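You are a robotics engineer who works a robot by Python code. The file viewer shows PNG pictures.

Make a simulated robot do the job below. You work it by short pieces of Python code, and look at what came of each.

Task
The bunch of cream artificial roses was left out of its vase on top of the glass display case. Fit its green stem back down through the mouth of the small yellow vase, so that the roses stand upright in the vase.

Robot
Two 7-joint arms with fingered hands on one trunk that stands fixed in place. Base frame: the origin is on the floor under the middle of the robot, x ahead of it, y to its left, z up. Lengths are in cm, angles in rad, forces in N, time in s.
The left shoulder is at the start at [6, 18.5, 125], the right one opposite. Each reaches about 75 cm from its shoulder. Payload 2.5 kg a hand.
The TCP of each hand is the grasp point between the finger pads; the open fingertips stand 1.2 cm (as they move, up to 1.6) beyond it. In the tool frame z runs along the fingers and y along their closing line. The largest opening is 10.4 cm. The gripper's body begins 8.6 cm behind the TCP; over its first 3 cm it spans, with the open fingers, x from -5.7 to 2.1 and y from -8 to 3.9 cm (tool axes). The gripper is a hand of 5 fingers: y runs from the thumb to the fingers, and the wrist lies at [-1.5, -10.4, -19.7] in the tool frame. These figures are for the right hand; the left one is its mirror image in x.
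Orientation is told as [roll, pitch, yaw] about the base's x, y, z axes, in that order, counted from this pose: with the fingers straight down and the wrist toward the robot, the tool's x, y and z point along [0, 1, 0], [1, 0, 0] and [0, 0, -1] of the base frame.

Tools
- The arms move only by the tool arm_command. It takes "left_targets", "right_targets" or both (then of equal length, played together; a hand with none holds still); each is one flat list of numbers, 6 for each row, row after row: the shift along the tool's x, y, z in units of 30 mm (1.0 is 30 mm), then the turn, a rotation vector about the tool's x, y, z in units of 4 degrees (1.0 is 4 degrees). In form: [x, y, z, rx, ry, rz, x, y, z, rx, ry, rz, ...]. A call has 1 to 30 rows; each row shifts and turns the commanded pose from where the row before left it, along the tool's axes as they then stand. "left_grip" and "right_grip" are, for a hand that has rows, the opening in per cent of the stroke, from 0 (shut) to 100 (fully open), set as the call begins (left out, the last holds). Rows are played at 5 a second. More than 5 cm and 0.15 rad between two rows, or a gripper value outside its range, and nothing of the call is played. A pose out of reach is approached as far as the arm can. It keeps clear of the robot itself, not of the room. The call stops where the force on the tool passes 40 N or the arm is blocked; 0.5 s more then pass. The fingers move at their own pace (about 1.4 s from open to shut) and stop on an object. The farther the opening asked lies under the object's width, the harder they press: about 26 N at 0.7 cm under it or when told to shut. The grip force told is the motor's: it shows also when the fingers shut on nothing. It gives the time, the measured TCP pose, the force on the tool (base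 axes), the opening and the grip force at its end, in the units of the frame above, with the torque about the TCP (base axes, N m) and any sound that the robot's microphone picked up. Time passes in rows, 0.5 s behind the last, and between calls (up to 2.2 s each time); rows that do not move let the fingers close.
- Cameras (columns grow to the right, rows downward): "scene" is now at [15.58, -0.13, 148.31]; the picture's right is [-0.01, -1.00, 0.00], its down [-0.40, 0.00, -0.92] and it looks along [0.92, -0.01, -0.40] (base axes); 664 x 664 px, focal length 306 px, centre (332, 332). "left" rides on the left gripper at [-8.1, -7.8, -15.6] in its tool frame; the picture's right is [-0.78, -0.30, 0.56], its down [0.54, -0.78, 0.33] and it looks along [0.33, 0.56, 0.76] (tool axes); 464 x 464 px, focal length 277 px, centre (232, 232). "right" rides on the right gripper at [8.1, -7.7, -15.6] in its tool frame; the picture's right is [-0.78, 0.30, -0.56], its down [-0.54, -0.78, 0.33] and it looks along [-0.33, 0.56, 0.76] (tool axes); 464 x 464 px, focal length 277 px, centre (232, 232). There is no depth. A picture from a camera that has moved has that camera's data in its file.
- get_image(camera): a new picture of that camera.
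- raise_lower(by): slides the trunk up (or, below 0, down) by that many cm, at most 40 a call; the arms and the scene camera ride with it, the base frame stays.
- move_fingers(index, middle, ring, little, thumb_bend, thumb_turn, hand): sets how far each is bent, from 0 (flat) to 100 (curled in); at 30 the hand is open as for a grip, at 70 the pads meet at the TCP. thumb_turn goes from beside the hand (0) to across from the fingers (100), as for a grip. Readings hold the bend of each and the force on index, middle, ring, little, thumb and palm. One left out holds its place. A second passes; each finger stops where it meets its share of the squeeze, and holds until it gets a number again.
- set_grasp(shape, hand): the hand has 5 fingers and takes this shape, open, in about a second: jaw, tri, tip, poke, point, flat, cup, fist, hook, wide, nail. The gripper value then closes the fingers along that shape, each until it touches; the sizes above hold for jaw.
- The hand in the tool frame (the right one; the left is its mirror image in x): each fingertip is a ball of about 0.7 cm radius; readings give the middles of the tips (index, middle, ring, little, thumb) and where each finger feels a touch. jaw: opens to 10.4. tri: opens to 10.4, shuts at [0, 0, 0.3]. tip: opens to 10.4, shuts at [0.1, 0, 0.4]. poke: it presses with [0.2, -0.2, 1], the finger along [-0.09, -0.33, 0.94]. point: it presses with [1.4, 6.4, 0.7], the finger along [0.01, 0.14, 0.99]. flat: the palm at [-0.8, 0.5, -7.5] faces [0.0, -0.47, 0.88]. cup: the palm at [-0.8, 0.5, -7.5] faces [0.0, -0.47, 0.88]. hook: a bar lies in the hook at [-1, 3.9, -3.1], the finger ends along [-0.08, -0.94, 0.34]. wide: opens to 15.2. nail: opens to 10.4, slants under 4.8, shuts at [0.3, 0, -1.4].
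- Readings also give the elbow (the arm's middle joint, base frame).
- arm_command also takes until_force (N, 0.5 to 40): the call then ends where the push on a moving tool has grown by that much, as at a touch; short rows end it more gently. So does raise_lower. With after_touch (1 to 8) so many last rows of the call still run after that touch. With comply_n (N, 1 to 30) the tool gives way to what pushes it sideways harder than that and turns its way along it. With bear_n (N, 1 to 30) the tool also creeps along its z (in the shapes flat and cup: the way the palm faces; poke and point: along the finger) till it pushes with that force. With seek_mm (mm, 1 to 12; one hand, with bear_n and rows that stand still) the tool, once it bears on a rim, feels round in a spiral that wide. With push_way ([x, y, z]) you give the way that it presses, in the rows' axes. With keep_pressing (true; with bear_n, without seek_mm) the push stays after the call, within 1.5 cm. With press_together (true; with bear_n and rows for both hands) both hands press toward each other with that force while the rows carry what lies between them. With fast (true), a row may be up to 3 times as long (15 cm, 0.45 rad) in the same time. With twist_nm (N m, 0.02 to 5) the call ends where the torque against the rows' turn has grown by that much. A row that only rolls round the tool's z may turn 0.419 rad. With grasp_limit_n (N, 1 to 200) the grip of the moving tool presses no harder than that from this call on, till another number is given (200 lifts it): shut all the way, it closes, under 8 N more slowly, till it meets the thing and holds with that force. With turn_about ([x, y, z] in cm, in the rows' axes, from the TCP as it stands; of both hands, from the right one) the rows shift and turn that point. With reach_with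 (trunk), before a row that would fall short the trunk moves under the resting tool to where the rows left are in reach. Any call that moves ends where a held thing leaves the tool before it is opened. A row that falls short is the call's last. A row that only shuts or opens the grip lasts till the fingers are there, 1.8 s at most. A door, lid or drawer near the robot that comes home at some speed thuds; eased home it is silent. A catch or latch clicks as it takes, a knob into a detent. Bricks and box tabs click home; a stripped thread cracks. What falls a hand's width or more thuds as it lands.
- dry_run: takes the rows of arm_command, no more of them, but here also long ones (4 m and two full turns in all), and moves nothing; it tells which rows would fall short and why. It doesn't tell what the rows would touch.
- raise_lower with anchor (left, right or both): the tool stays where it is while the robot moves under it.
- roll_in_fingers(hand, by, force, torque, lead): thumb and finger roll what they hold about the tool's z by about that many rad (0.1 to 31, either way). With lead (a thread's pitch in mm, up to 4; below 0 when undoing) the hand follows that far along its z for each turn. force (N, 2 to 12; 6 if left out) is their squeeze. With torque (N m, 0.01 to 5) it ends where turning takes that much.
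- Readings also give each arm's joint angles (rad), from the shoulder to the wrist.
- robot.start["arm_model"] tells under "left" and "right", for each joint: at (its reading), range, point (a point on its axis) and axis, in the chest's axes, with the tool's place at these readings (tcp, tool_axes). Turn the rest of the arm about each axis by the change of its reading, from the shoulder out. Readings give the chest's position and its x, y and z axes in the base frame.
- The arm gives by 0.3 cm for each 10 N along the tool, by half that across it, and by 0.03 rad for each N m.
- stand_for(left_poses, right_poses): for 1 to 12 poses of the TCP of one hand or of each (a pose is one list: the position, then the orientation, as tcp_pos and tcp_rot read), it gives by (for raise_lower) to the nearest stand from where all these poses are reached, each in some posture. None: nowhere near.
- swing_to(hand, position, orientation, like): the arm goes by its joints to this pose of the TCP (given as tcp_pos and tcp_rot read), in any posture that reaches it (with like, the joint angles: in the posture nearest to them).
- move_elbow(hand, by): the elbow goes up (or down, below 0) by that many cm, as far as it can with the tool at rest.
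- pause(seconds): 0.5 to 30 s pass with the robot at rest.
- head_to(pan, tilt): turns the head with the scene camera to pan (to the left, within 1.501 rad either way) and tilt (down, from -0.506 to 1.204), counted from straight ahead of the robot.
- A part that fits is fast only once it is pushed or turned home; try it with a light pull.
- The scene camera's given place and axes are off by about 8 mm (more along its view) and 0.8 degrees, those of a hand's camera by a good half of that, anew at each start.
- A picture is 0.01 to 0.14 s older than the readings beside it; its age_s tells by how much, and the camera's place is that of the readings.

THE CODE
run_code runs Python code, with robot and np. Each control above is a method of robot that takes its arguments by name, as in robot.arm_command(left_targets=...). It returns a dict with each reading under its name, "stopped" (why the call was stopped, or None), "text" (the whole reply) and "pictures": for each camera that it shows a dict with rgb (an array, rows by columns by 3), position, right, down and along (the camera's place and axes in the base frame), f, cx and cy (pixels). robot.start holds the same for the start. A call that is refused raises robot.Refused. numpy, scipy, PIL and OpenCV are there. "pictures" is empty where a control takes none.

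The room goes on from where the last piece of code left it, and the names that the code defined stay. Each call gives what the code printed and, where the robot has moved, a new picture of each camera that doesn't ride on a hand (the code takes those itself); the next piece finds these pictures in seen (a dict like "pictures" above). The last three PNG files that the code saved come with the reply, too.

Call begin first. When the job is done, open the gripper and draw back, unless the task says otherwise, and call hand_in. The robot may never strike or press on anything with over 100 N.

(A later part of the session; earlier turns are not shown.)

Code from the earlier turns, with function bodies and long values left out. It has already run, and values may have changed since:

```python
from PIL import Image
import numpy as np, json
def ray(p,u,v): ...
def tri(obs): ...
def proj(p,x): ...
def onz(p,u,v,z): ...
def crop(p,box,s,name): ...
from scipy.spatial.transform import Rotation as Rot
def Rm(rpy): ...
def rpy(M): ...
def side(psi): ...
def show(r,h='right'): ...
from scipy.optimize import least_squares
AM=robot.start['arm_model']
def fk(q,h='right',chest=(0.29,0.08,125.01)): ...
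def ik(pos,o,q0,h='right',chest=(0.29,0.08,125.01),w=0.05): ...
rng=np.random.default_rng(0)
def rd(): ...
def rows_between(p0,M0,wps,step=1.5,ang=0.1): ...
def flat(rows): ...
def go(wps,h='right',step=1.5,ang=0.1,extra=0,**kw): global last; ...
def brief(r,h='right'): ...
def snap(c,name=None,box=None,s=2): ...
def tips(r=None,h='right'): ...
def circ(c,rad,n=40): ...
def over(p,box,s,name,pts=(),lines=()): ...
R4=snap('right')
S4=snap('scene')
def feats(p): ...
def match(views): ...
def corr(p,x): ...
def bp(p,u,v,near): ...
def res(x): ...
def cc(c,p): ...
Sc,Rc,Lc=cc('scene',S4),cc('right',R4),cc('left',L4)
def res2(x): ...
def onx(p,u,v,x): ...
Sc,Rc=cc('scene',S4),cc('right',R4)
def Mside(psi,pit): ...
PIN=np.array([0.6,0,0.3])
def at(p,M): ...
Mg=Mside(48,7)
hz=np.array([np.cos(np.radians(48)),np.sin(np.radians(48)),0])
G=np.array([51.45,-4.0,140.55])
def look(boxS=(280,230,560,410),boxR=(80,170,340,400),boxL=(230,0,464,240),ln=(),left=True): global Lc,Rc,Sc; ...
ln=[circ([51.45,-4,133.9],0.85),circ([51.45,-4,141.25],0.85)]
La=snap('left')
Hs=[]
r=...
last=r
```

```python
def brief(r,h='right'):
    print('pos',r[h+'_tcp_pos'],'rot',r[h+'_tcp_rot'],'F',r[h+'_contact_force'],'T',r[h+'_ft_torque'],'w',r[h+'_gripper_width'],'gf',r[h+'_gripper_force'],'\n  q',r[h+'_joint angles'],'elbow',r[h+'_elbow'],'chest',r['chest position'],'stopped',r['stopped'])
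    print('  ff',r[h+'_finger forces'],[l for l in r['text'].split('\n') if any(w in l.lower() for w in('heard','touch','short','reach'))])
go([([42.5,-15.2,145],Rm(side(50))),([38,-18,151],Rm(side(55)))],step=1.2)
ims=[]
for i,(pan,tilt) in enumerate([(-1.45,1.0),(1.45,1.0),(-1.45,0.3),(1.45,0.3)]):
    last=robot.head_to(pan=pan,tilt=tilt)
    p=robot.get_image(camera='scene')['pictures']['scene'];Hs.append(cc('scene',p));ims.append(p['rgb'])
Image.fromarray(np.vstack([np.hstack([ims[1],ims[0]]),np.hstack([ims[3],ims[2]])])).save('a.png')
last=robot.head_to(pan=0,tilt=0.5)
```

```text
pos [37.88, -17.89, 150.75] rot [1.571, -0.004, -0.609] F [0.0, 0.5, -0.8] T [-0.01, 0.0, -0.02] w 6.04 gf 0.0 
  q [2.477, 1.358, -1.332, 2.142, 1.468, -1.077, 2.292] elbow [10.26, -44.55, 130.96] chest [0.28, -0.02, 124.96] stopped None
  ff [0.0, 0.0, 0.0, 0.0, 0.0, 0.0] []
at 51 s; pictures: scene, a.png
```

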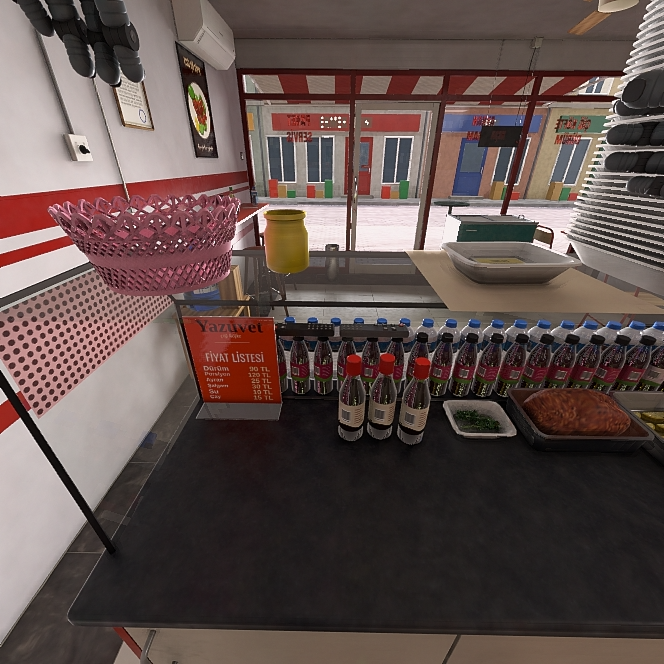

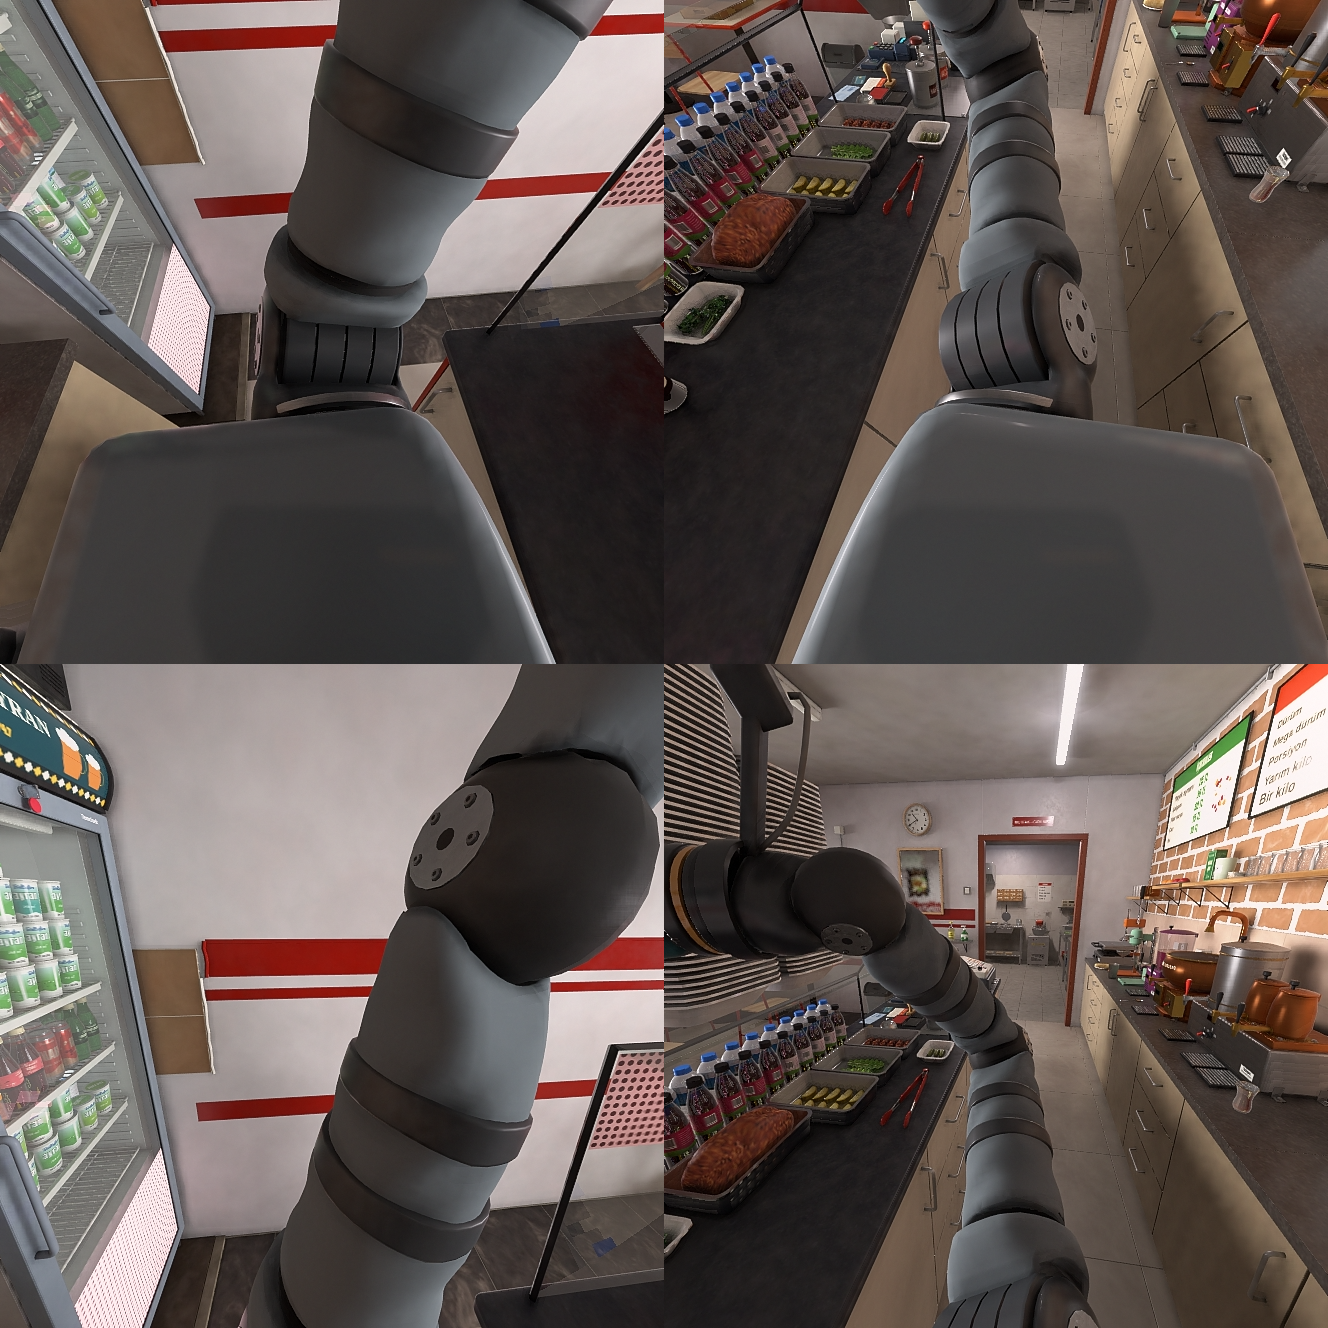

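```python
La_=cc('left',La)
c1=tri([(Hs[0],131,357),(Hs[2],283,315),(La_,297,375)]);print('counter corner',c1)
zc=c1[0][2]
print('front edge',onz(Hs[0],600,362,zc),'cab foot',onz(Hs[0],256,424,0),onz(Hs[0],600,427,0),'base front',onz(Hs[0],333,453,25))
print('back counter edge',onz(Hs[3],490,120,zc),onz(Hs[3],600,350,zc),onz(Hs[4],72,340,zc))
print('wall foot',onz(Hs[0],60,490,0))
print('post',onz(Hs[0],149,314,zc))
print('hidden floor: ',[onz(Hs[0],u,v,0).round(0) for u,v in [(160,494),(332,481),(520,495)]])
```

```text
counter corner (array([33.78, 38.41, 87.7 ]), [0.56, 0.27, 0.81])
front edge [ 33.33 -51.65  87.7 ] cab foot [35.44 33.5   0.  ] [  35.33 -123.31    0.  ] base front [21.47 -0.93 25.  ]
back counter edge [ -37.51 -146.65   87.7 ] [-45.89 -45.54  87.7 ] [-44.56  46.09  87.7 ]
wall foot [  8.54 110.69   0.  ]
post [42.81 37.91 87.7 ]
hidden floor:  [array([ 7., 70.,  0.]), array([12., -1.,  0.]), array([  8., -79.,   0.])]
at 51 s; pictures: none, as the robot has not moved
```

```python
CAM={'right':(np.array([8.1,-7.7,-15.6]),np.array([-0.33,0.56,0.76])),'left':(np.array([-8.1,-7.8,-15.6]),np.array([0.33,0.56,0.76]))}
def look_ik(h,cpos,tgt,q0,chest=(0.29,0.0,125.0),w=2.0):
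    rg=np.array(AM[h]['range']);cp,ca=CAM[h];ca=ca/np.linalg.norm(ca)
    def f(q):
        p,M,_=fk(q,h,chest);c=p+M@cp;d=np.array(tgt)-c;d/=np.linalg.norm(d)
        return np.r_[(c-cpos)*0.5,60*(M@ca-d),w*(q-q0)]
    s=least_squares(f,np.clip(q0,rg[:,0]+.1,rg[:,1]-.1),bounds=(rg[:,0]+.08,rg[:,1]-.08));return s.x,s.fun[:6]
qn=np.array([0.5,0.6,-0.3,1.4,0.3,-0.5,1.5])
for h,sg in [('right',-1),('left',1)]:
  for k in range(4):
    q0=qn+rng.normal(0,0.6,7)*(k>0)
    q,e=look_ik(h,np.array([12,sg*48,118]),[-8,sg*35,0],q0);p,M,pts=fk(q,h)
    print(h,q,e.round(1),'tcp',p,rpy(M),'elbow',pts[3],'wrist',pts[5])
```

```text
right [ 0.37  2.49 -1.69  2.37  1.41 -0.22  2.32] [ 0.5  0.  -1.   0.  -0.2 -0. ] tcp [ 10.3  -42.31  97.81] [ 0.16  0.59 -2.2 ] elbow [ -1.52 -36.46 143.76] wrist [  5.38 -41.29 119.6 ]
right [ 1.12 -0.1   1.55  2.3  -1.42 -1.5   1.54] [ 0.2 -0.2 -0.  -0.  -0.1 -0. ] tcp [ 12.86 -46.29  98.89] [0.36 0.39 2.76] elbow [ 30.36 -17.67 113.28] wrist [ 18.54 -39.51 119.43]
right [-0.15  2.15 -1.38  1.57 -0.03  1.    2.03] [ 0.3  0.4 -0.6  0.  -0.  -0. ] tcp [  5.97 -46.3   98.87] [0.54 0.77 0.03] elbow [  8.23 -42.08 137.99] wrist [ 10.07 -57.59 117.73]
right [ 0.43  2.49 -1.76  2.34  1.64 -0.2   1.92] [ 0.4  0.3 -1.2  0.1 -0.2 -0. ] tcp [  9.53 -41.8   97.5 ] [ 0.16  0.62 -2.06] elbow [ -2.74 -36.45 143.24] wrist [  4.18 -41.89 119.22]
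left [ 0.37  2.49 -1.69  2.37  1.42 -0.22  2.32] [ 0.5 -0.  -1.   0.   0.2 -0. ] tcp [10.25 42.53 97.8 ] [-0.16  0.59  2.2 ] elbow [ -1.63  36.62 143.73] wrist [  5.35  41.49 119.6 ]
left [-0.91  0.3   1.3   2.43  0.92 -1.93  2.08] [ 0.2  0.2 -1.2  0.1  0.2 -0. ] tcp [10.7  43.14 97.19] [-0.18  0.54  2.48] elbow [-13.62  28.34 109.08] wrist [  7.    39.78 118.99]
left [-0.96  0.41  1.19  2.43  0.88 -1.93  2.43] [ 0.5  0.4 -1.4  0.1  0.2 -0. ] tcp [11.88 43.9  96.61] [-0.19  0.5   2.68] elbow [-13.21  30.95 110.46] wrist [  9.66  39.24 118.38]
left [ 1.24  2.05 -1.72  1.44  2.06 -1.54 -0.6 ] [ 0.8  0.3 -0.1 -0.1  0.1  0. ] tcp [ 7.12 48.34 99.81] [-0.6   0.75 -0.27] elbow [ -4.12  43.51 128.18] wrist [ 13.22  59.47 118.23]
at 51 s; pictures: none, as the robot has not moved
```

```python
def dry(wps,h='right',step=3,ang=0.12):
    rows=rows_between(last[h+'_tcp_pos'],Rm(last[h+'_tcp_rot']),wps,step,ang)
    t=robot.dry_run(**{h+'_targets':flat(rows)})['text'];print(len(rows),t[:700]);return 'every row is in reach' in t
w1=[([34,-28,138],Rm([1.1,0.1,-0.4])),([24,-40,118],Rm([0.7,0.4,-0.1])),([10,-45,104],Rm([0.54,0.77,0.0]))]
if dry(w1):
    go(w1,step=3,ang=0.12)
    Rb=cc('right',snap('right'))
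```

```text
22 every row is in reach
right fingertips at the last pose, as now bent (base frame): [[12.6, -44.4, 101.6], [14.2, -45.8, 99.0], [13.9, -47.6, 98.6], [14.0, -49.8, 99.7], [7.1, -44.6, 106.9]]
pos [10.1, -44.82, 104.23] rot [0.545, 0.774, 0.002] F [-0.4, 0.6, 0.6] T [0.01, 0.02, 0.01] w 6.04 gf 0.0 
  q [1.504, 2.166, -1.62, 1.655, 1.946, -1.716, -0.147] elbow [-7.47, -42.01, 125.68] chest [0.19, -0.19, 125.03] stopped None
  ff [0.1, 0.0, 0.0, 0.0, 0.0, 0.1] []
at 56 s; pictures: scene, right.png
```

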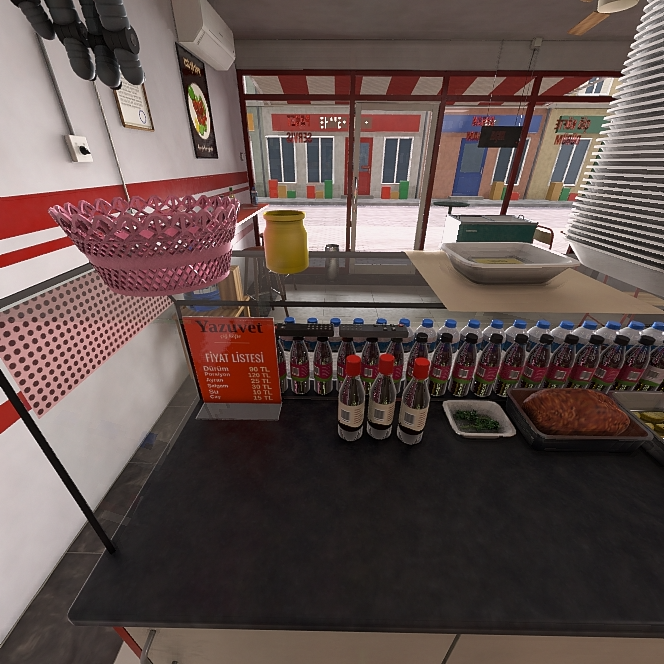

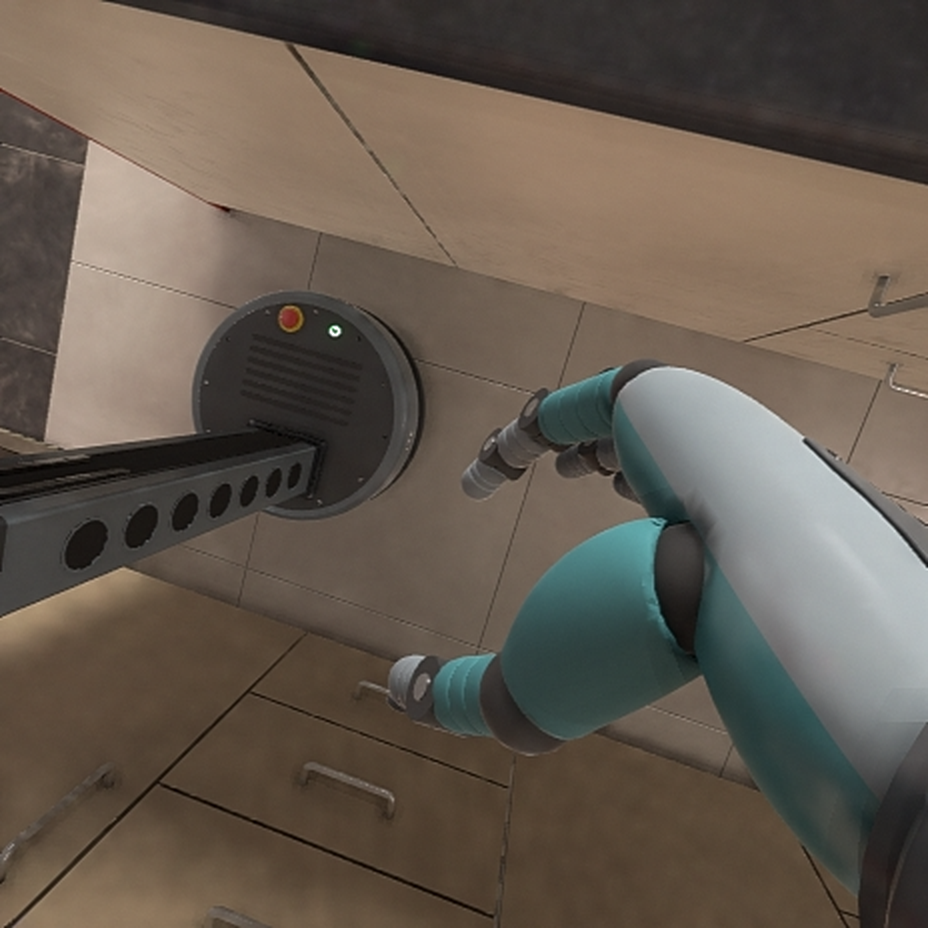

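```python
w=[([12,-56,106],Rm([-0.1,0.65,0.0]))]
if dry(w):
    go(w,step=3,ang=0.12);Rb2=cc('right',snap('right'))
w2=[([34,18,152],Rm([-1.2,0.0,0.5])),([30,30,138],Rm([-1.1,0.1,0.4])),([20,40,118],Rm([-0.7,0.4,0.1])),([10,45,104],Rm([-0.54,0.77,0.0]))]
dry(w2[:1],'left');dry(w2,'left',step=4,ang=0.15)
```

```text
6 every row is in reach
right fingertips at the last pose, as now bent (base frame): [[14.6, -55.7, 103.4], [17.1, -57.3, 101.8], [17.5, -59.0, 102.4], [18.2, -60.3, 104.4], [8.6, -55.9, 108.1]]
pos [11.75, -56.29, 105.91] rot [-0.101, 0.653, 0.003] F [0.7, 0.2, 0.0] T [-0.03, -0.03, 0.02] w 6.04 gf 0.1 
  q [1.45, 2.135, -1.417, 1.67, 1.564, -1.583, -0.525] elbow [-6.45, -42.22, 126.94] chest [0.19, -0.21, 125.03] stopped None
  ff [0.1, 0.0, 0.0, 0.0, 0.1, 0.0] []
11 every row is in reach
left fingertips at the last pose, as now bent (base frame): [[39.1, 20.5, 152.6], [38.9, 21.1, 150.9], [38.5, 22.0, 149.5], [37.2, 23.9, 148.8], [28.6, 15.2, 152.0]]
26 every row is in reach
left fingertips at the last pose, as now bent (base frame): [[14.1, 44.6, 100.0], [13.5, 46.0, 99.3], [13.2, 47.6, 98.8], [13.6, 49.9, 99.7], [5.5, 45.1, 108.0]]
at 59 s; pictures: scene, right.png
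```

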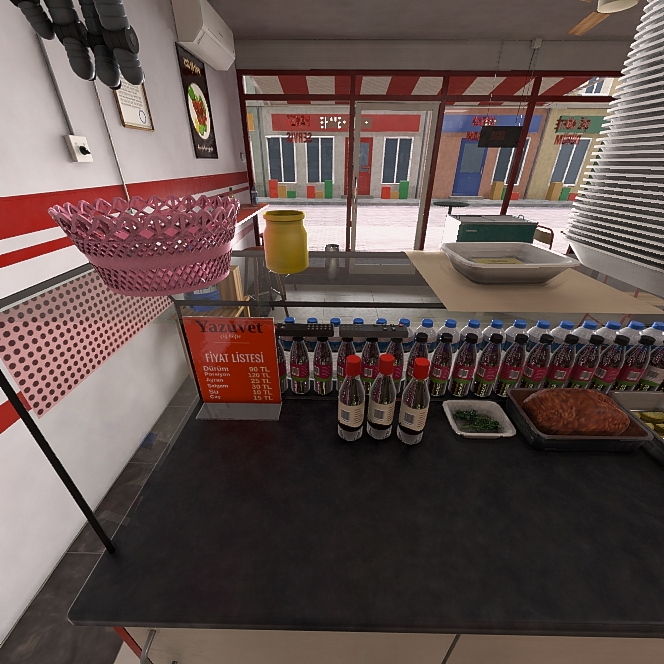

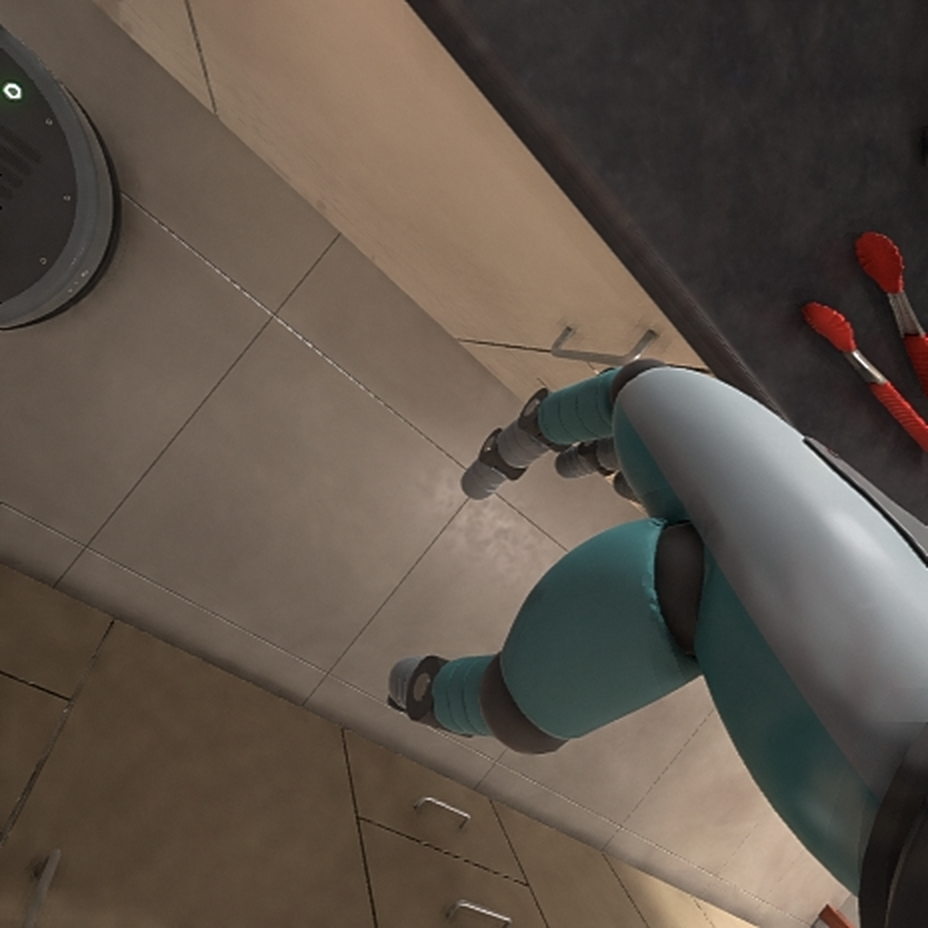

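```python
w2=[([33,20,153],Rm([-1.2,0.0,0.4]))]
if dry(w2,'left'):
    go(w2,'left',step=3,ang=0.1)
    w2=[([28,31,140],Rm([-1.1,0.1,0.3])),([19,41,119],Rm([-0.7,0.4,0.1])),([10,45,104],Rm([-0.54,0.77,0.0]))]
    if dry(w2,'left'):
        go(w2,'left',step=3,ang=0.1);Lb=cc('left',snap('left'))
```

```text
11 every row is in reach
left fingertips at the last pose, as now bent (base frame): [[38.3, 22.0, 153.5], [38.1, 22.5, 151.9], [37.9, 23.5, 150.5], [36.7, 25.5, 149.8], [27.3, 17.7, 153.0]]
pos [32.74, 20.28, 153.18] rot [-1.197, -0.003, 0.4] F [0.0, 0.6, 0.0] T [0.0, 0.01, 0.01] w 10.34 gf 0.1 
  q [2.628, 1.201, -1.267, 1.669, 1.936, -1.497, 1.653] elbow [11.4, 42.95, 135.43] chest [0.07, -0.03, 125.05] stopped None
  ff [0.0, 0.0, 0.0, 0.1, 0.1, 0.0] []
21 every row is in reach
left fingertips at the last pose, as now bent (base frame): [[14.2, 44.1, 99.8], [13.6, 45.5, 99.1], [13.3, 47.2, 98.6], [13.7, 49.5, 99.4], [5.6, 44.7, 107.8]]
pos [9.83, 44.94, 103.83] rot [-0.552, 0.767, -0.01] F [-0.6, 0.0, 0.2] T [0.01, 0.0, 0.0] w 10.36 gf 0.1 
  q [1.583, 2.149, -1.766, 1.621, 1.902, -1.646, -0.188] elbow [-7.18, 42.18, 127.54] chest [0.0, 0.01, 127.99] stopped None
  ff [0.1, 0.1, 0.0, 0.0, 0.0, 0.0] []
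at 67 s; pictures: scene, left.png
```

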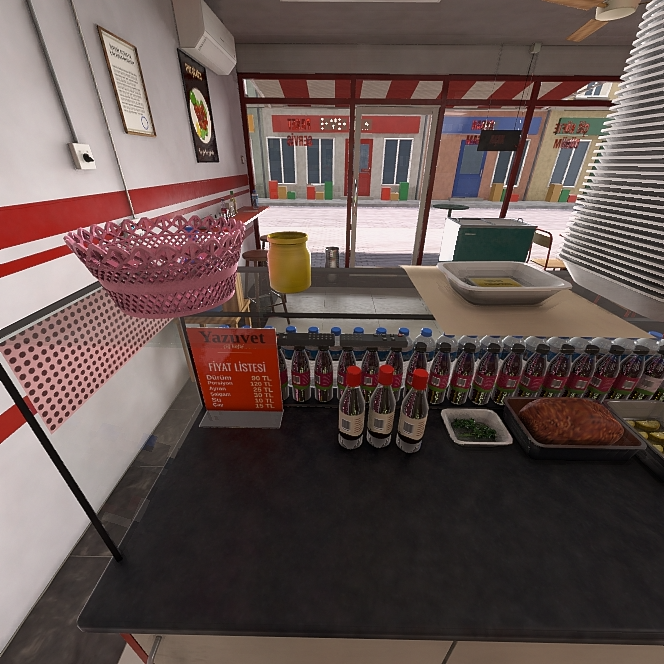

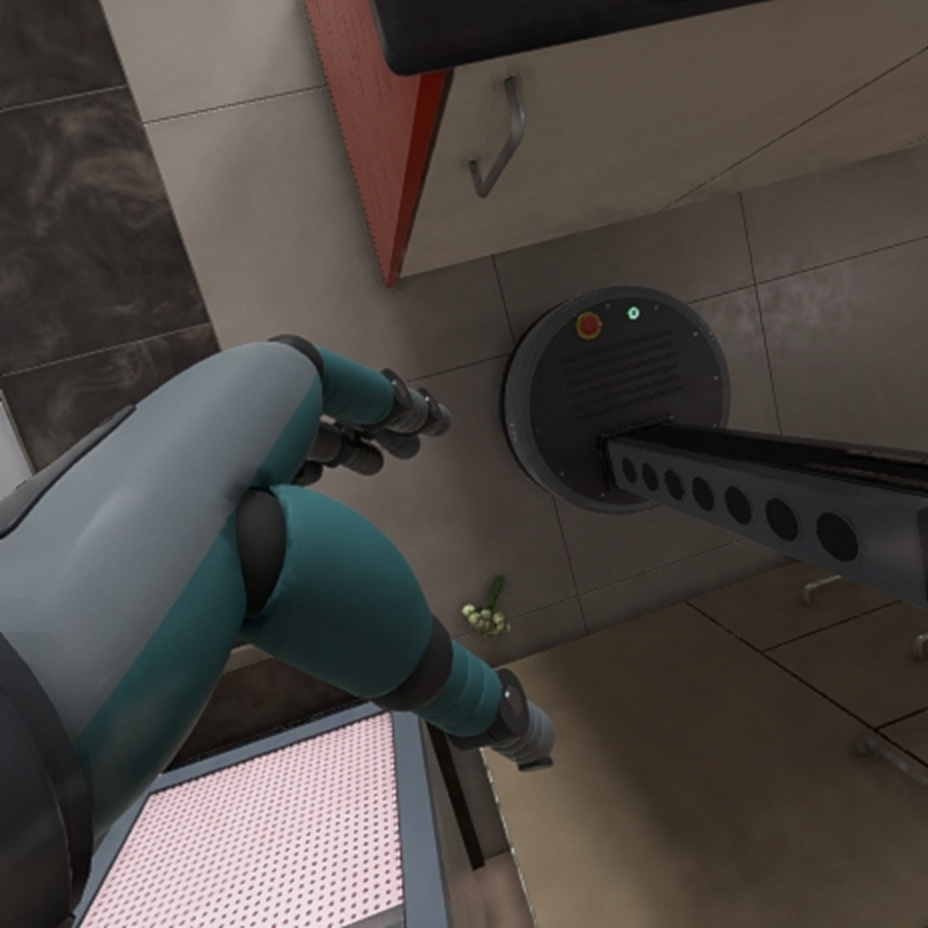

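```python
foot=onz(Lb,249.8,289,0.8);head=onz(Lb,243,310,5)
print('foot',foot,'head',head)
print('back cabinet bottom edge',[onz(Lb,u/2,v/2,10).round(1) for u,v in [(497,668),(590,634),(690,603),(790,565)]])
print('fridge',[onz(Lb,u/2,v/2,3).round(1) for u,v in [(420,712),(370,704),(160,772)]])
print('base',[onz(Lb,u/2,v/2,20).round(1) for u,v in [(515,400),(600,510),(728,400),(615,290)]])
print('column',[onz(Lb,u/2,v/2,22).round(1) for u,v in [(600,438),(608,490),(672,418)]])
crop(Lb,(200,260,300,350),10,'left.png')
for yaw in np.arange(-3,3.1,0.5):
    print(round(yaw,1),[robot.stand_for(left_poses=[[float(foot[0]-3),float(foot[1]+1),2.0,0.,float(pt),float(yaw)]])['text'] for pt in (-0.5,0,0.5)])
```

```text
foot [-32.48  29.45   0.8 ] head [-39.28  35.43   5.  ]
back cabinet bottom edge [array([-48.3,  36.3,  10. ]), array([-47.7,  14.3,  10. ]), array([-48.4, -10.3,  10. ]), array([-47.4, -36.5,  10. ])]
fridge [array([-56.5,  55.4,   3. ]), array([-50.7,  65.4,   3. ]), array([-50.1, 111.2,   3. ])]
base [array([ 7.7, 20.8, 20. ]), array([-17.6,   9.3,  20. ]), array([ -3.6, -21.7,  20. ]), array([22.7, -3. , 20. ])]
column [array([-3.4,  6.9, 22. ]), array([-13.6,   7.6,  22. ]), array([-3.5, -8.1, 22. ])]
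-3.0 ['by: -80.0', 'by: -80.0', 'by: -80.0']
-2.5 ['by: -80.0', 'by: -80.0', 'by: -80.0']
-2.0 ['by: None', 'by: -80.0', 'by: -80.0']
-1.5 ['by: None', 'by: None', 'by: -80.0']
-1.0 ['by: None', 'by: None', 'by: -80.0']
-0.5 ['by: None', 'by: None', 'by: -80.0']
0.0 ['by: None', 'by: None', 'by: -80.0']
0.5 ['by: None', 'by: None', 'by: None']
1.0 ['by: None', 'by: None', 'by: None']
1.5 ['by: None', 'by: None', 'by: None']
2.0 ['by: -80.0', 'by: -80.0', 'by: None']
2.5 ['by: -80.0', 'by: -80.0', 'by: -80.0']
3.0 ['by: -80.0', 'by: -80.0', 'by: -80.0']
at 67 s; pictures: scene, left.png
```

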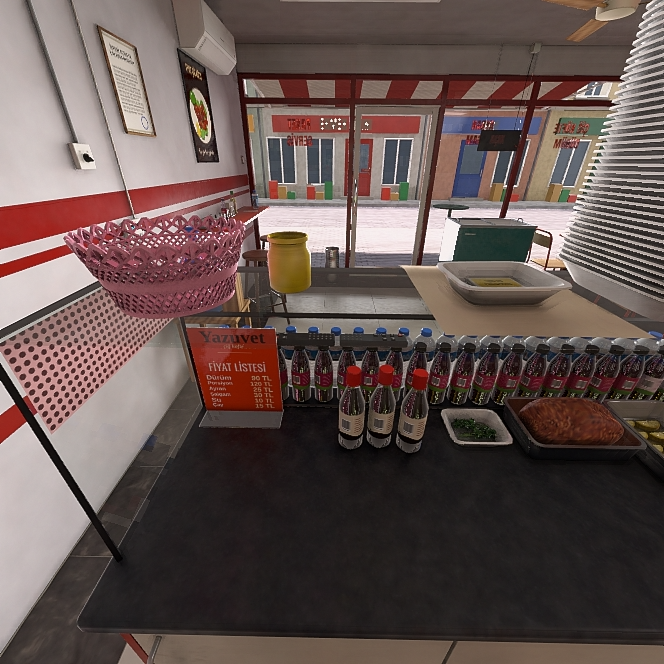

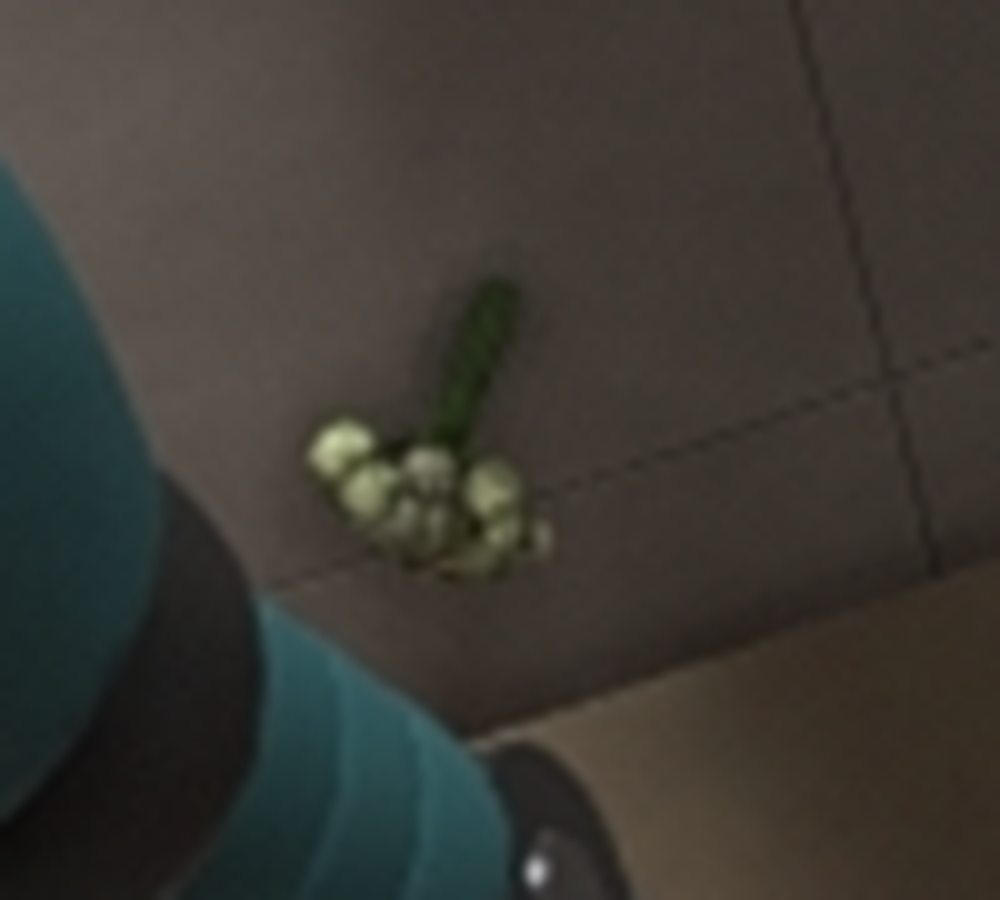

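```python
def frame_pick(a,tilt=0):
    a=np.array(a,float);a/=np.linalg.norm(a);x=-a;z=np.array([0,0,-1.]);z-=x*(z@x);z/=np.linalg.norm(z);y=np.cross(z,x)
    return np.c_[x,y,z]@Rot.from_euler('y',tilt,degrees=True).as_matrix()
a0=np.array([-0.69,0.59,0.42]);Mp=frame_pick(a0);print(Mp,rpy(Mp))
rgL=np.array(AM['left']['range']);ch=(0,0,45.0)
for pos in [np.array([-34.2,30.9,2.0]),np.array([-27,35,22.0])]:
    out=[]
    for k in range(30):
        q,e=ik(pos,rpy(Mp),rng.uniform(rgL[:,0],rgL[:,1]),'left',ch,w=0.02)
        if e<0.3: out.append((min((q-rgL[:,0]).min(),(rgL[:,1]-q).min()),q))
    print(pos)
    for m,q in sorted(out,key=lambda t:-t[0])[:9]: print('  %.2f'%m,q,'elbow',fk(q,'left',ch)[2][3],'wrist',fk(q,'left',ch)[2][5])
```

```text
[[ 0.69 -0.65 -0.32]
 [-0.59 -0.76  0.27]
 [-0.42  0.   -0.91]] [-0.43  0.   -2.28]
[-34.2  30.9   2. ]
  0.49 [ 2.48  1.99  1.4   1.62 -0.4  -0.25 -0.21] elbow [-2.46 42.32 35.04] wrist [-20.08  32.57  19.27]
  0.41 [-0.36  1.1  -2.16  1.62 -0.7  -0.33  0.23] elbow [-0.14 41.75 32.41] wrist [-20.08  32.57  19.28]
  0.38 [ 1.9   2.05  2.19  1.62  0.45 -0.26 -1.34] elbow [-7.14 41.67 39.37] wrist [-20.08  32.57  19.27]
  0.34 [-0.31  1.08 -2.22  1.62 -0.73 -0.35  0.29] elbow [ 0.23 41.58 31.94] wrist [-20.09  32.57  19.28]
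  0.33 [ 2.63  2.01  1.2   1.62 -0.57 -0.29  0.02] elbow [-1.35 42.14 33.83] wrist [-20.08  32.57  19.28]
  0.14 [ 1.75  2.12  2.42  1.62 -2.48  0.32  1.48] elbow [-9.03 40.84 40.81] wrist [-20.09  32.57  19.28]
  0.08 [2.45 1.99 1.45 1.62 2.78 0.25 2.87] elbow [-2.69 42.34 35.28] wrist [-20.08  32.58  19.27]
  0.08 [-0.7   1.15 -1.69  1.62  2.78  0.25  2.87] elbow [-2.71 42.34 35.31] wrist [-20.08  32.58  19.27]
  0.00 [-0.1  -0.03  2.57  1.62  2.6   1.24 -1.48] elbow [ 1.37 18.67 18.28] wrist [-20.08  32.57  19.27]
[-27.  35.  22.]
  0.28 [-0.69  1.86 -2.05  2.24 -1.33 -0.38  0.42] elbow [ 8.73 44.9  50.2 ] wrist [-12.89  36.67  39.28]
  0.28 [ 2.24  1.31  1.26  2.24 -1.34 -0.45  0.46] elbow [ 9.37 45.08 48.68] wrist [-12.89  36.67  39.28]
  0.28 [ 1.86  1.32  1.58  2.24  1.8   0.54 -2.63] elbow [10.19 45.17 46.33] wrist [-12.88  36.68  39.27]
  0.18 [-0.21  1.98 -2.39  2.24 -1.2  -0.18  0.19] elbow [ 6.28 43.8  54.64] wrist [-12.88  36.67  39.28]
  0.15 [ 2.81  1.2   0.83  2.24 -1.28 -0.24  0.29] elbow [ 7.08 44.22 53.37] wrist [-12.88  36.67  39.28]
  0.08 [-0.03  2.08 -2.48  2.24 -0.56 -0.07 -0.51] elbow [ 4.43 42.69 57.12] wrist [-12.88  36.67  39.27]
  0.05 [ 0.04  2.13 -2.51  2.24  0.45 -0.06 -1.55] elbow [ 3.45 42.04 58.21] wrist [-12.88  36.67  39.27]
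  0.05 [ 0.05  2.13 -2.51  2.24  0.47 -0.06 -1.57] elbow [ 3.42 42.02 58.24] wrist [-12.88  36.67  39.27]
  0.05 [ 0.05  2.13 -2.51  2.24  0.54 -0.07 -1.64] elbow [ 3.35 41.96 58.32] wrist [-12.88  36.67  39.27]
at 67 s; pictures: none, as the robot has not moved
```

```python
ch=last['chest position'];print(ch,last['trunk travel left (down, up)'],last['right_tcp_pos'],last['right_elbow'])
hover=np.array([-24,38,104.0])
dry([(hover,Mp)],'left',step=3,ang=0.12)
q0=np.array(last['left_joint angles'])
q1,e=ik(hover,rpy(Mp),np.array([-0.6,1.8,-2.05,2.2,-1.2,-0.38,0.42]),'left',ch);print(q1,e)
for t in np.linspace(0,1,11):
    p,M,pts=fk(q0+(q1-q0)*t,'left',ch);print(round(t,1),'tcp',p,'elbow',pts[3],'wrist',pts[5],'cam',p+M@CAM['left'][0])
```

```text
[0.0, 0.01, 127.99] [-80.5, 4.5] [11.76, -55.97, 106.1] [-6.71, -42.31, 126.71]
20 every row is in reach
left fingertips at the last pose, as now bent (base frame): [[-28.1, 33.9, 104.0], [-27.0, 32.9, 103.2], [-25.8, 31.7, 102.8], [-24.0, 30.5, 103.9], [-20.0, 42.4, 103.9]]
[-0.77  1.97 -1.85  2.21 -1.68 -0.26  0.85] 0.0009094180506614702
0.0 tcp [  9.62  44.94 103.96] elbow [ -7.42  42.2  127.42] wrist [ 13.26  56.51 122.76] cam [ 16.15  46.15 122.01]
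0.1 tcp [  3.11  51.17 101.01] elbow [ -6.79  42.42 130.39] wrist [ 13.18  55.06 120.61] cam [ 14.54  45.68 115.47]
0.2 tcp [ -1.96  57.99 101.68] elbow [ -5.52  42.64 133.04] wrist [ 12.33  53.54 118.31] cam [ 10.57  46.35 110.47]
0.3 tcp [ -3.75  63.98 103.99] elbow [ -3.72  42.85 135.23] wrist [ 10.67  51.94 116.14] cam [  5.7   47.62 107.6 ]
0.4 tcp [ -2.46  67.74 105.4 ] elbow [ -1.52  43.05 136.88] wrist [  8.26  50.28 114.38] cam [  1.    48.86 106.53]
0.5 tcp [ -0.07  68.36 104.3 ] elbow [  0.91  43.25 137.92] wrist [  5.24  48.57 113.27] cam [ -3.2   49.53 106.65]
0.6 tcp [  0.77  65.57 100.87] elbow [  3.41  43.44 138.33] wrist [  1.84  46.82 113.02] cam [ -7.12  49.37 107.6 ]
0.7 tcp [-1.79 59.91 97.01] elbow [  5.84  43.62 138.14] wrist [ -1.67  45.04 113.73] cam [-10.95  48.46 109.46]
0.8 tcp [-7.91 52.5  95.26] elbow [  8.06  43.79 137.41] wrist [ -4.98  43.25 115.41] cam [-14.61  47.09 112.46]
0.9 tcp [-16.09  44.76  97.47] elbow [  9.95  43.95 136.22] wrist [ -7.81  41.46 117.99] cam [-17.63  45.66 116.62]
1.0 tcp [-24.  38. 104.] elbow [ 11.43  44.11 134.69] wrist [ -9.89  39.67 121.28] cam [-19.54  44.45 121.56]
at 67 s; pictures: scene
```

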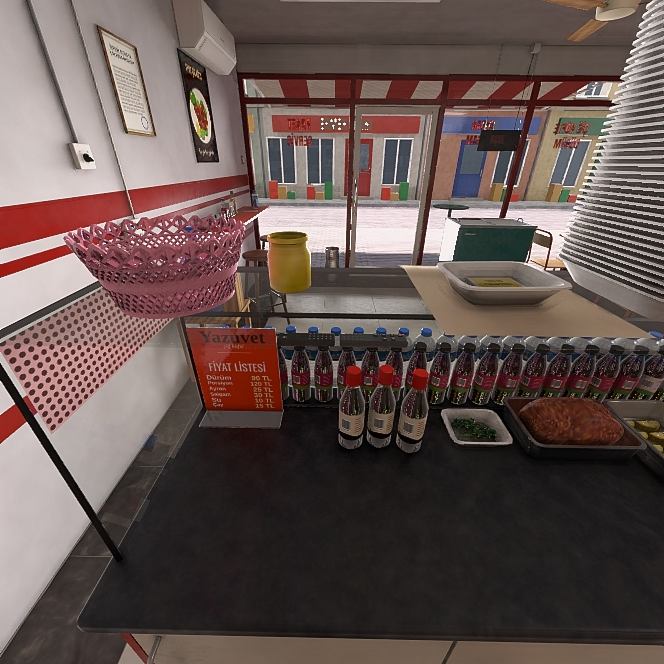

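```python
go([(hover,Mp)],'left',step=2.2,ang=0.09)
last=robot.set_grasp(shape='tri',hand='left')
Lc1=cc('left',snap('left'))
dry([(hover+[-9,-6,-19],Mp)],'left')
```

```text
pos [-24.05, 37.86, 104.02] rot [-0.439, 0.005, -2.276] F [0.5, 0.3, -0.3] T [0.01, 0.0, -0.03] w 10.36 gf 0.2 
  q [0.351, 2.457, -2.372, 2.217, 1.552, -0.546, -2.745] elbow [-2.05, 36.68, 145.45] chest [0.01, 0.02, 127.25] stopped None
  ff [0.0, 0.0, 0.0, 0.0, 0.1, 0.0] []
8 left hand would fall short: row 4, 5 (row 4: joint 7 at its end (1 is at the shoulder); short by 0.5 cm and 0.0 rad; another posture of the arm reaches the last pose; with reach_with the robot looks for a place from which the rows are in reach)
left fingertips at the last pose, as now bent (base frame): [[-37.2, 28.2, 85.0], [-36.2, 27.1, 84.2], [-28.9, 29.8, 88.5], [-28.0, 29.1, 88.4], [-29.0, 36.6, 84.8]]
at 74 s; pictures: scene, left.png
```

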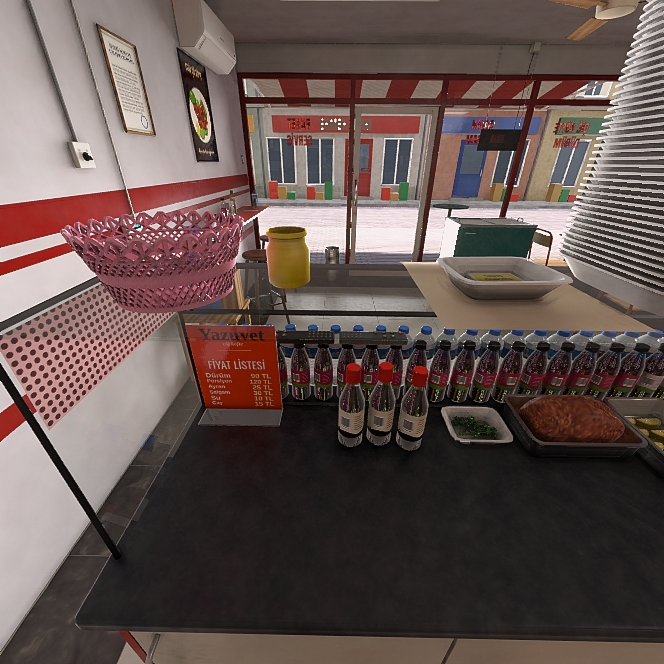

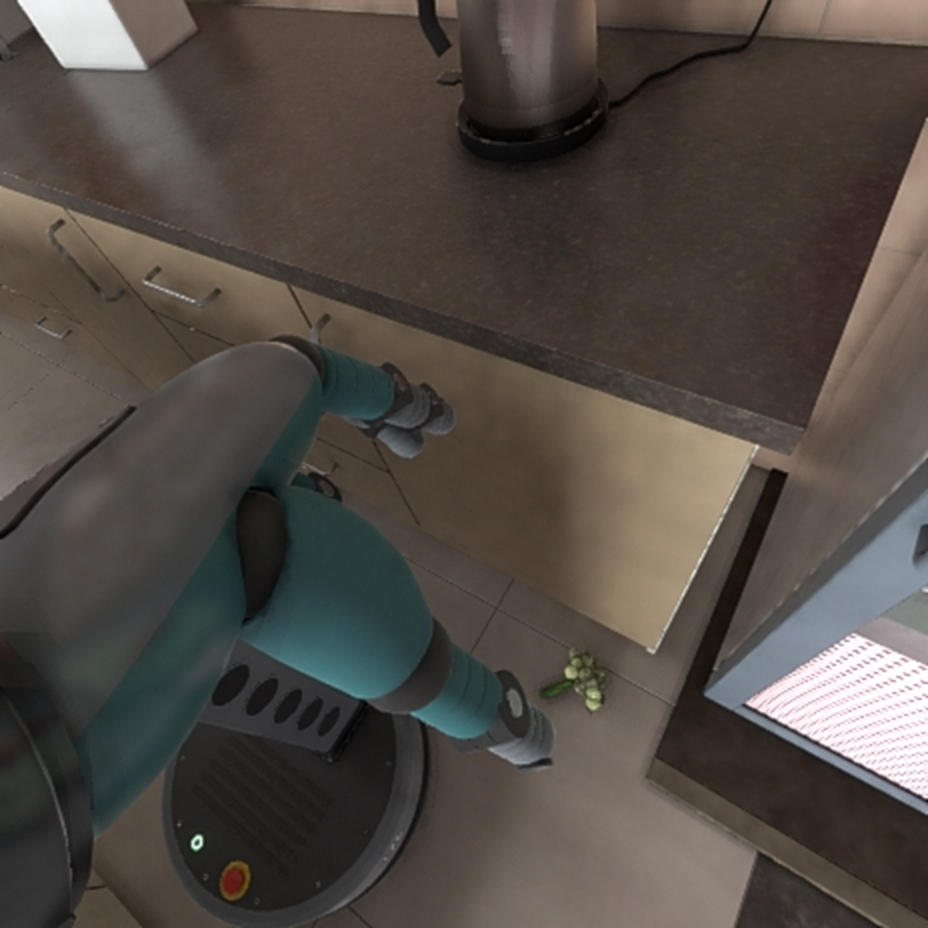

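```python
ch=last['chest position'];q0=np.array(last['left_joint angles'])
hover2=np.array([-24,38,100.0])
q1,e=ik(hover2,rpy(Mp),np.array([-0.6,1.8,-2.1,2.2,-1.2,-0.3,0.3]),'left',ch);print(q1,e)
pp=np.array([fk(q0+(q1-q0)*t,'left',ch)[0] for t in np.linspace(0,1,11)]);print(pp.min(0),pp.max(0))
if pp[:,0].min()>-33:
    last=robot.swing_to(hand='left',position=[float(a) for a in hover2],orientation=[float(a) for a in rpy(Mp)],like=[float(a) for a in q1]);brief(last,'left')
    dry([(hover2+[-10,-7,-16],Mp)],'left')
```

```text
[-0.35  1.95 -2.06  2.17 -1.2  -0.03  0.37] 0.0006047097140581899
[-24.82  37.96  99.41] [-20.05  48.21 105.2 ]
pos [-23.97, 37.96, 100.0] rot [-0.435, 0.003, -2.273] F [-0.5, 0.2, -0.3] T [0.0, -0.01, -0.01] w 10.2 gf 0.1 
  q [-0.281, 1.955, -2.112, 2.162, -0.892, -0.016, 0.042] elbow [7.38, 44.24, 135.45] chest [-0.03, -0.01, 127.16] stopped None
  ff [0.0, 0.0, 0.0, 0.0, 0.0, 0.1] []
7 every row is in reach
left fingertips at the last pose, as now bent (base frame): [[-38.5, 27.2, 84.1], [-37.5, 26.1, 83.3], [-30.2, 28.6, 88.0], [-29.1, 27.9, 88.1], [-30.2, 35.6, 83.8]]
at 79 s; pictures: scene
```

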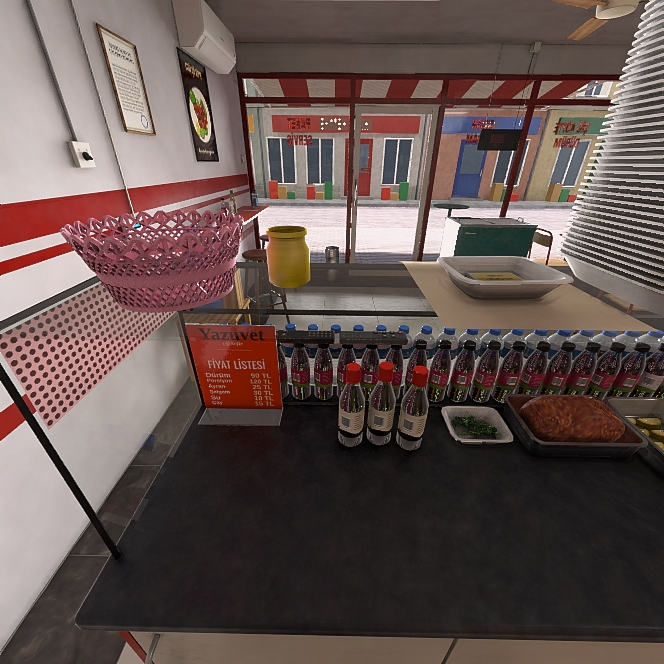

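```python
last=robot.raise_lower(by=-38);brief(last,'left');print(last['right_tcp_pos'],last['right_contact_force'])
Lc2=cc('left',snap('left','a'))
if last['stopped'] is None:
    last=robot.raise_lower(by=-32);brief(last,'left');print(last['right_tcp_pos'],last['right_contact_force'],last['trunk travel left (down, up)'])
    Lc3=cc('left',snap('left'));snap('right')
```

```text
pos [-24.02, 37.91, 62.01] rot [-0.435, 0.003, -2.273] F [0.1, -0.3, -0.4] T [-0.01, -0.04, 0.0] w 10.2 gf 0.1 
  q [-0.271, 1.962, -2.121, 2.164, -0.86, -0.01, 0.005] elbow [7.25, 44.01, 97.76] chest [-0.03, 0.0, 88.99] stopped None
  ff [0.1, 0.1, 0.0, 0.0, 0.0, 0.0] []
[11.65, -56.1, 68.02] [0.5, 0.0, -0.1]
pos [-23.93, 38.04, 29.96] rot [-0.435, 0.003, -2.275] F [0.1, 1.0, -0.3] T [-0.02, 0.0, -0.01] w 10.2 gf 0.1 
  q [-0.283, 1.953, -2.107, 2.161, -0.874, -0.016, 0.026] elbow [7.29, 44.07, 65.67] chest [0.09, 0.03, 57.21] stopped None
  ff [0.0, 0.1, 0.0, 0.1, 0.1, 0.0] []
[11.78, -56.03, 36.06] [-0.6, 0.3, -0.9] [-12.6, 72.4]
at 89 s; pictures: scene, a.png, left.png, right.png
```

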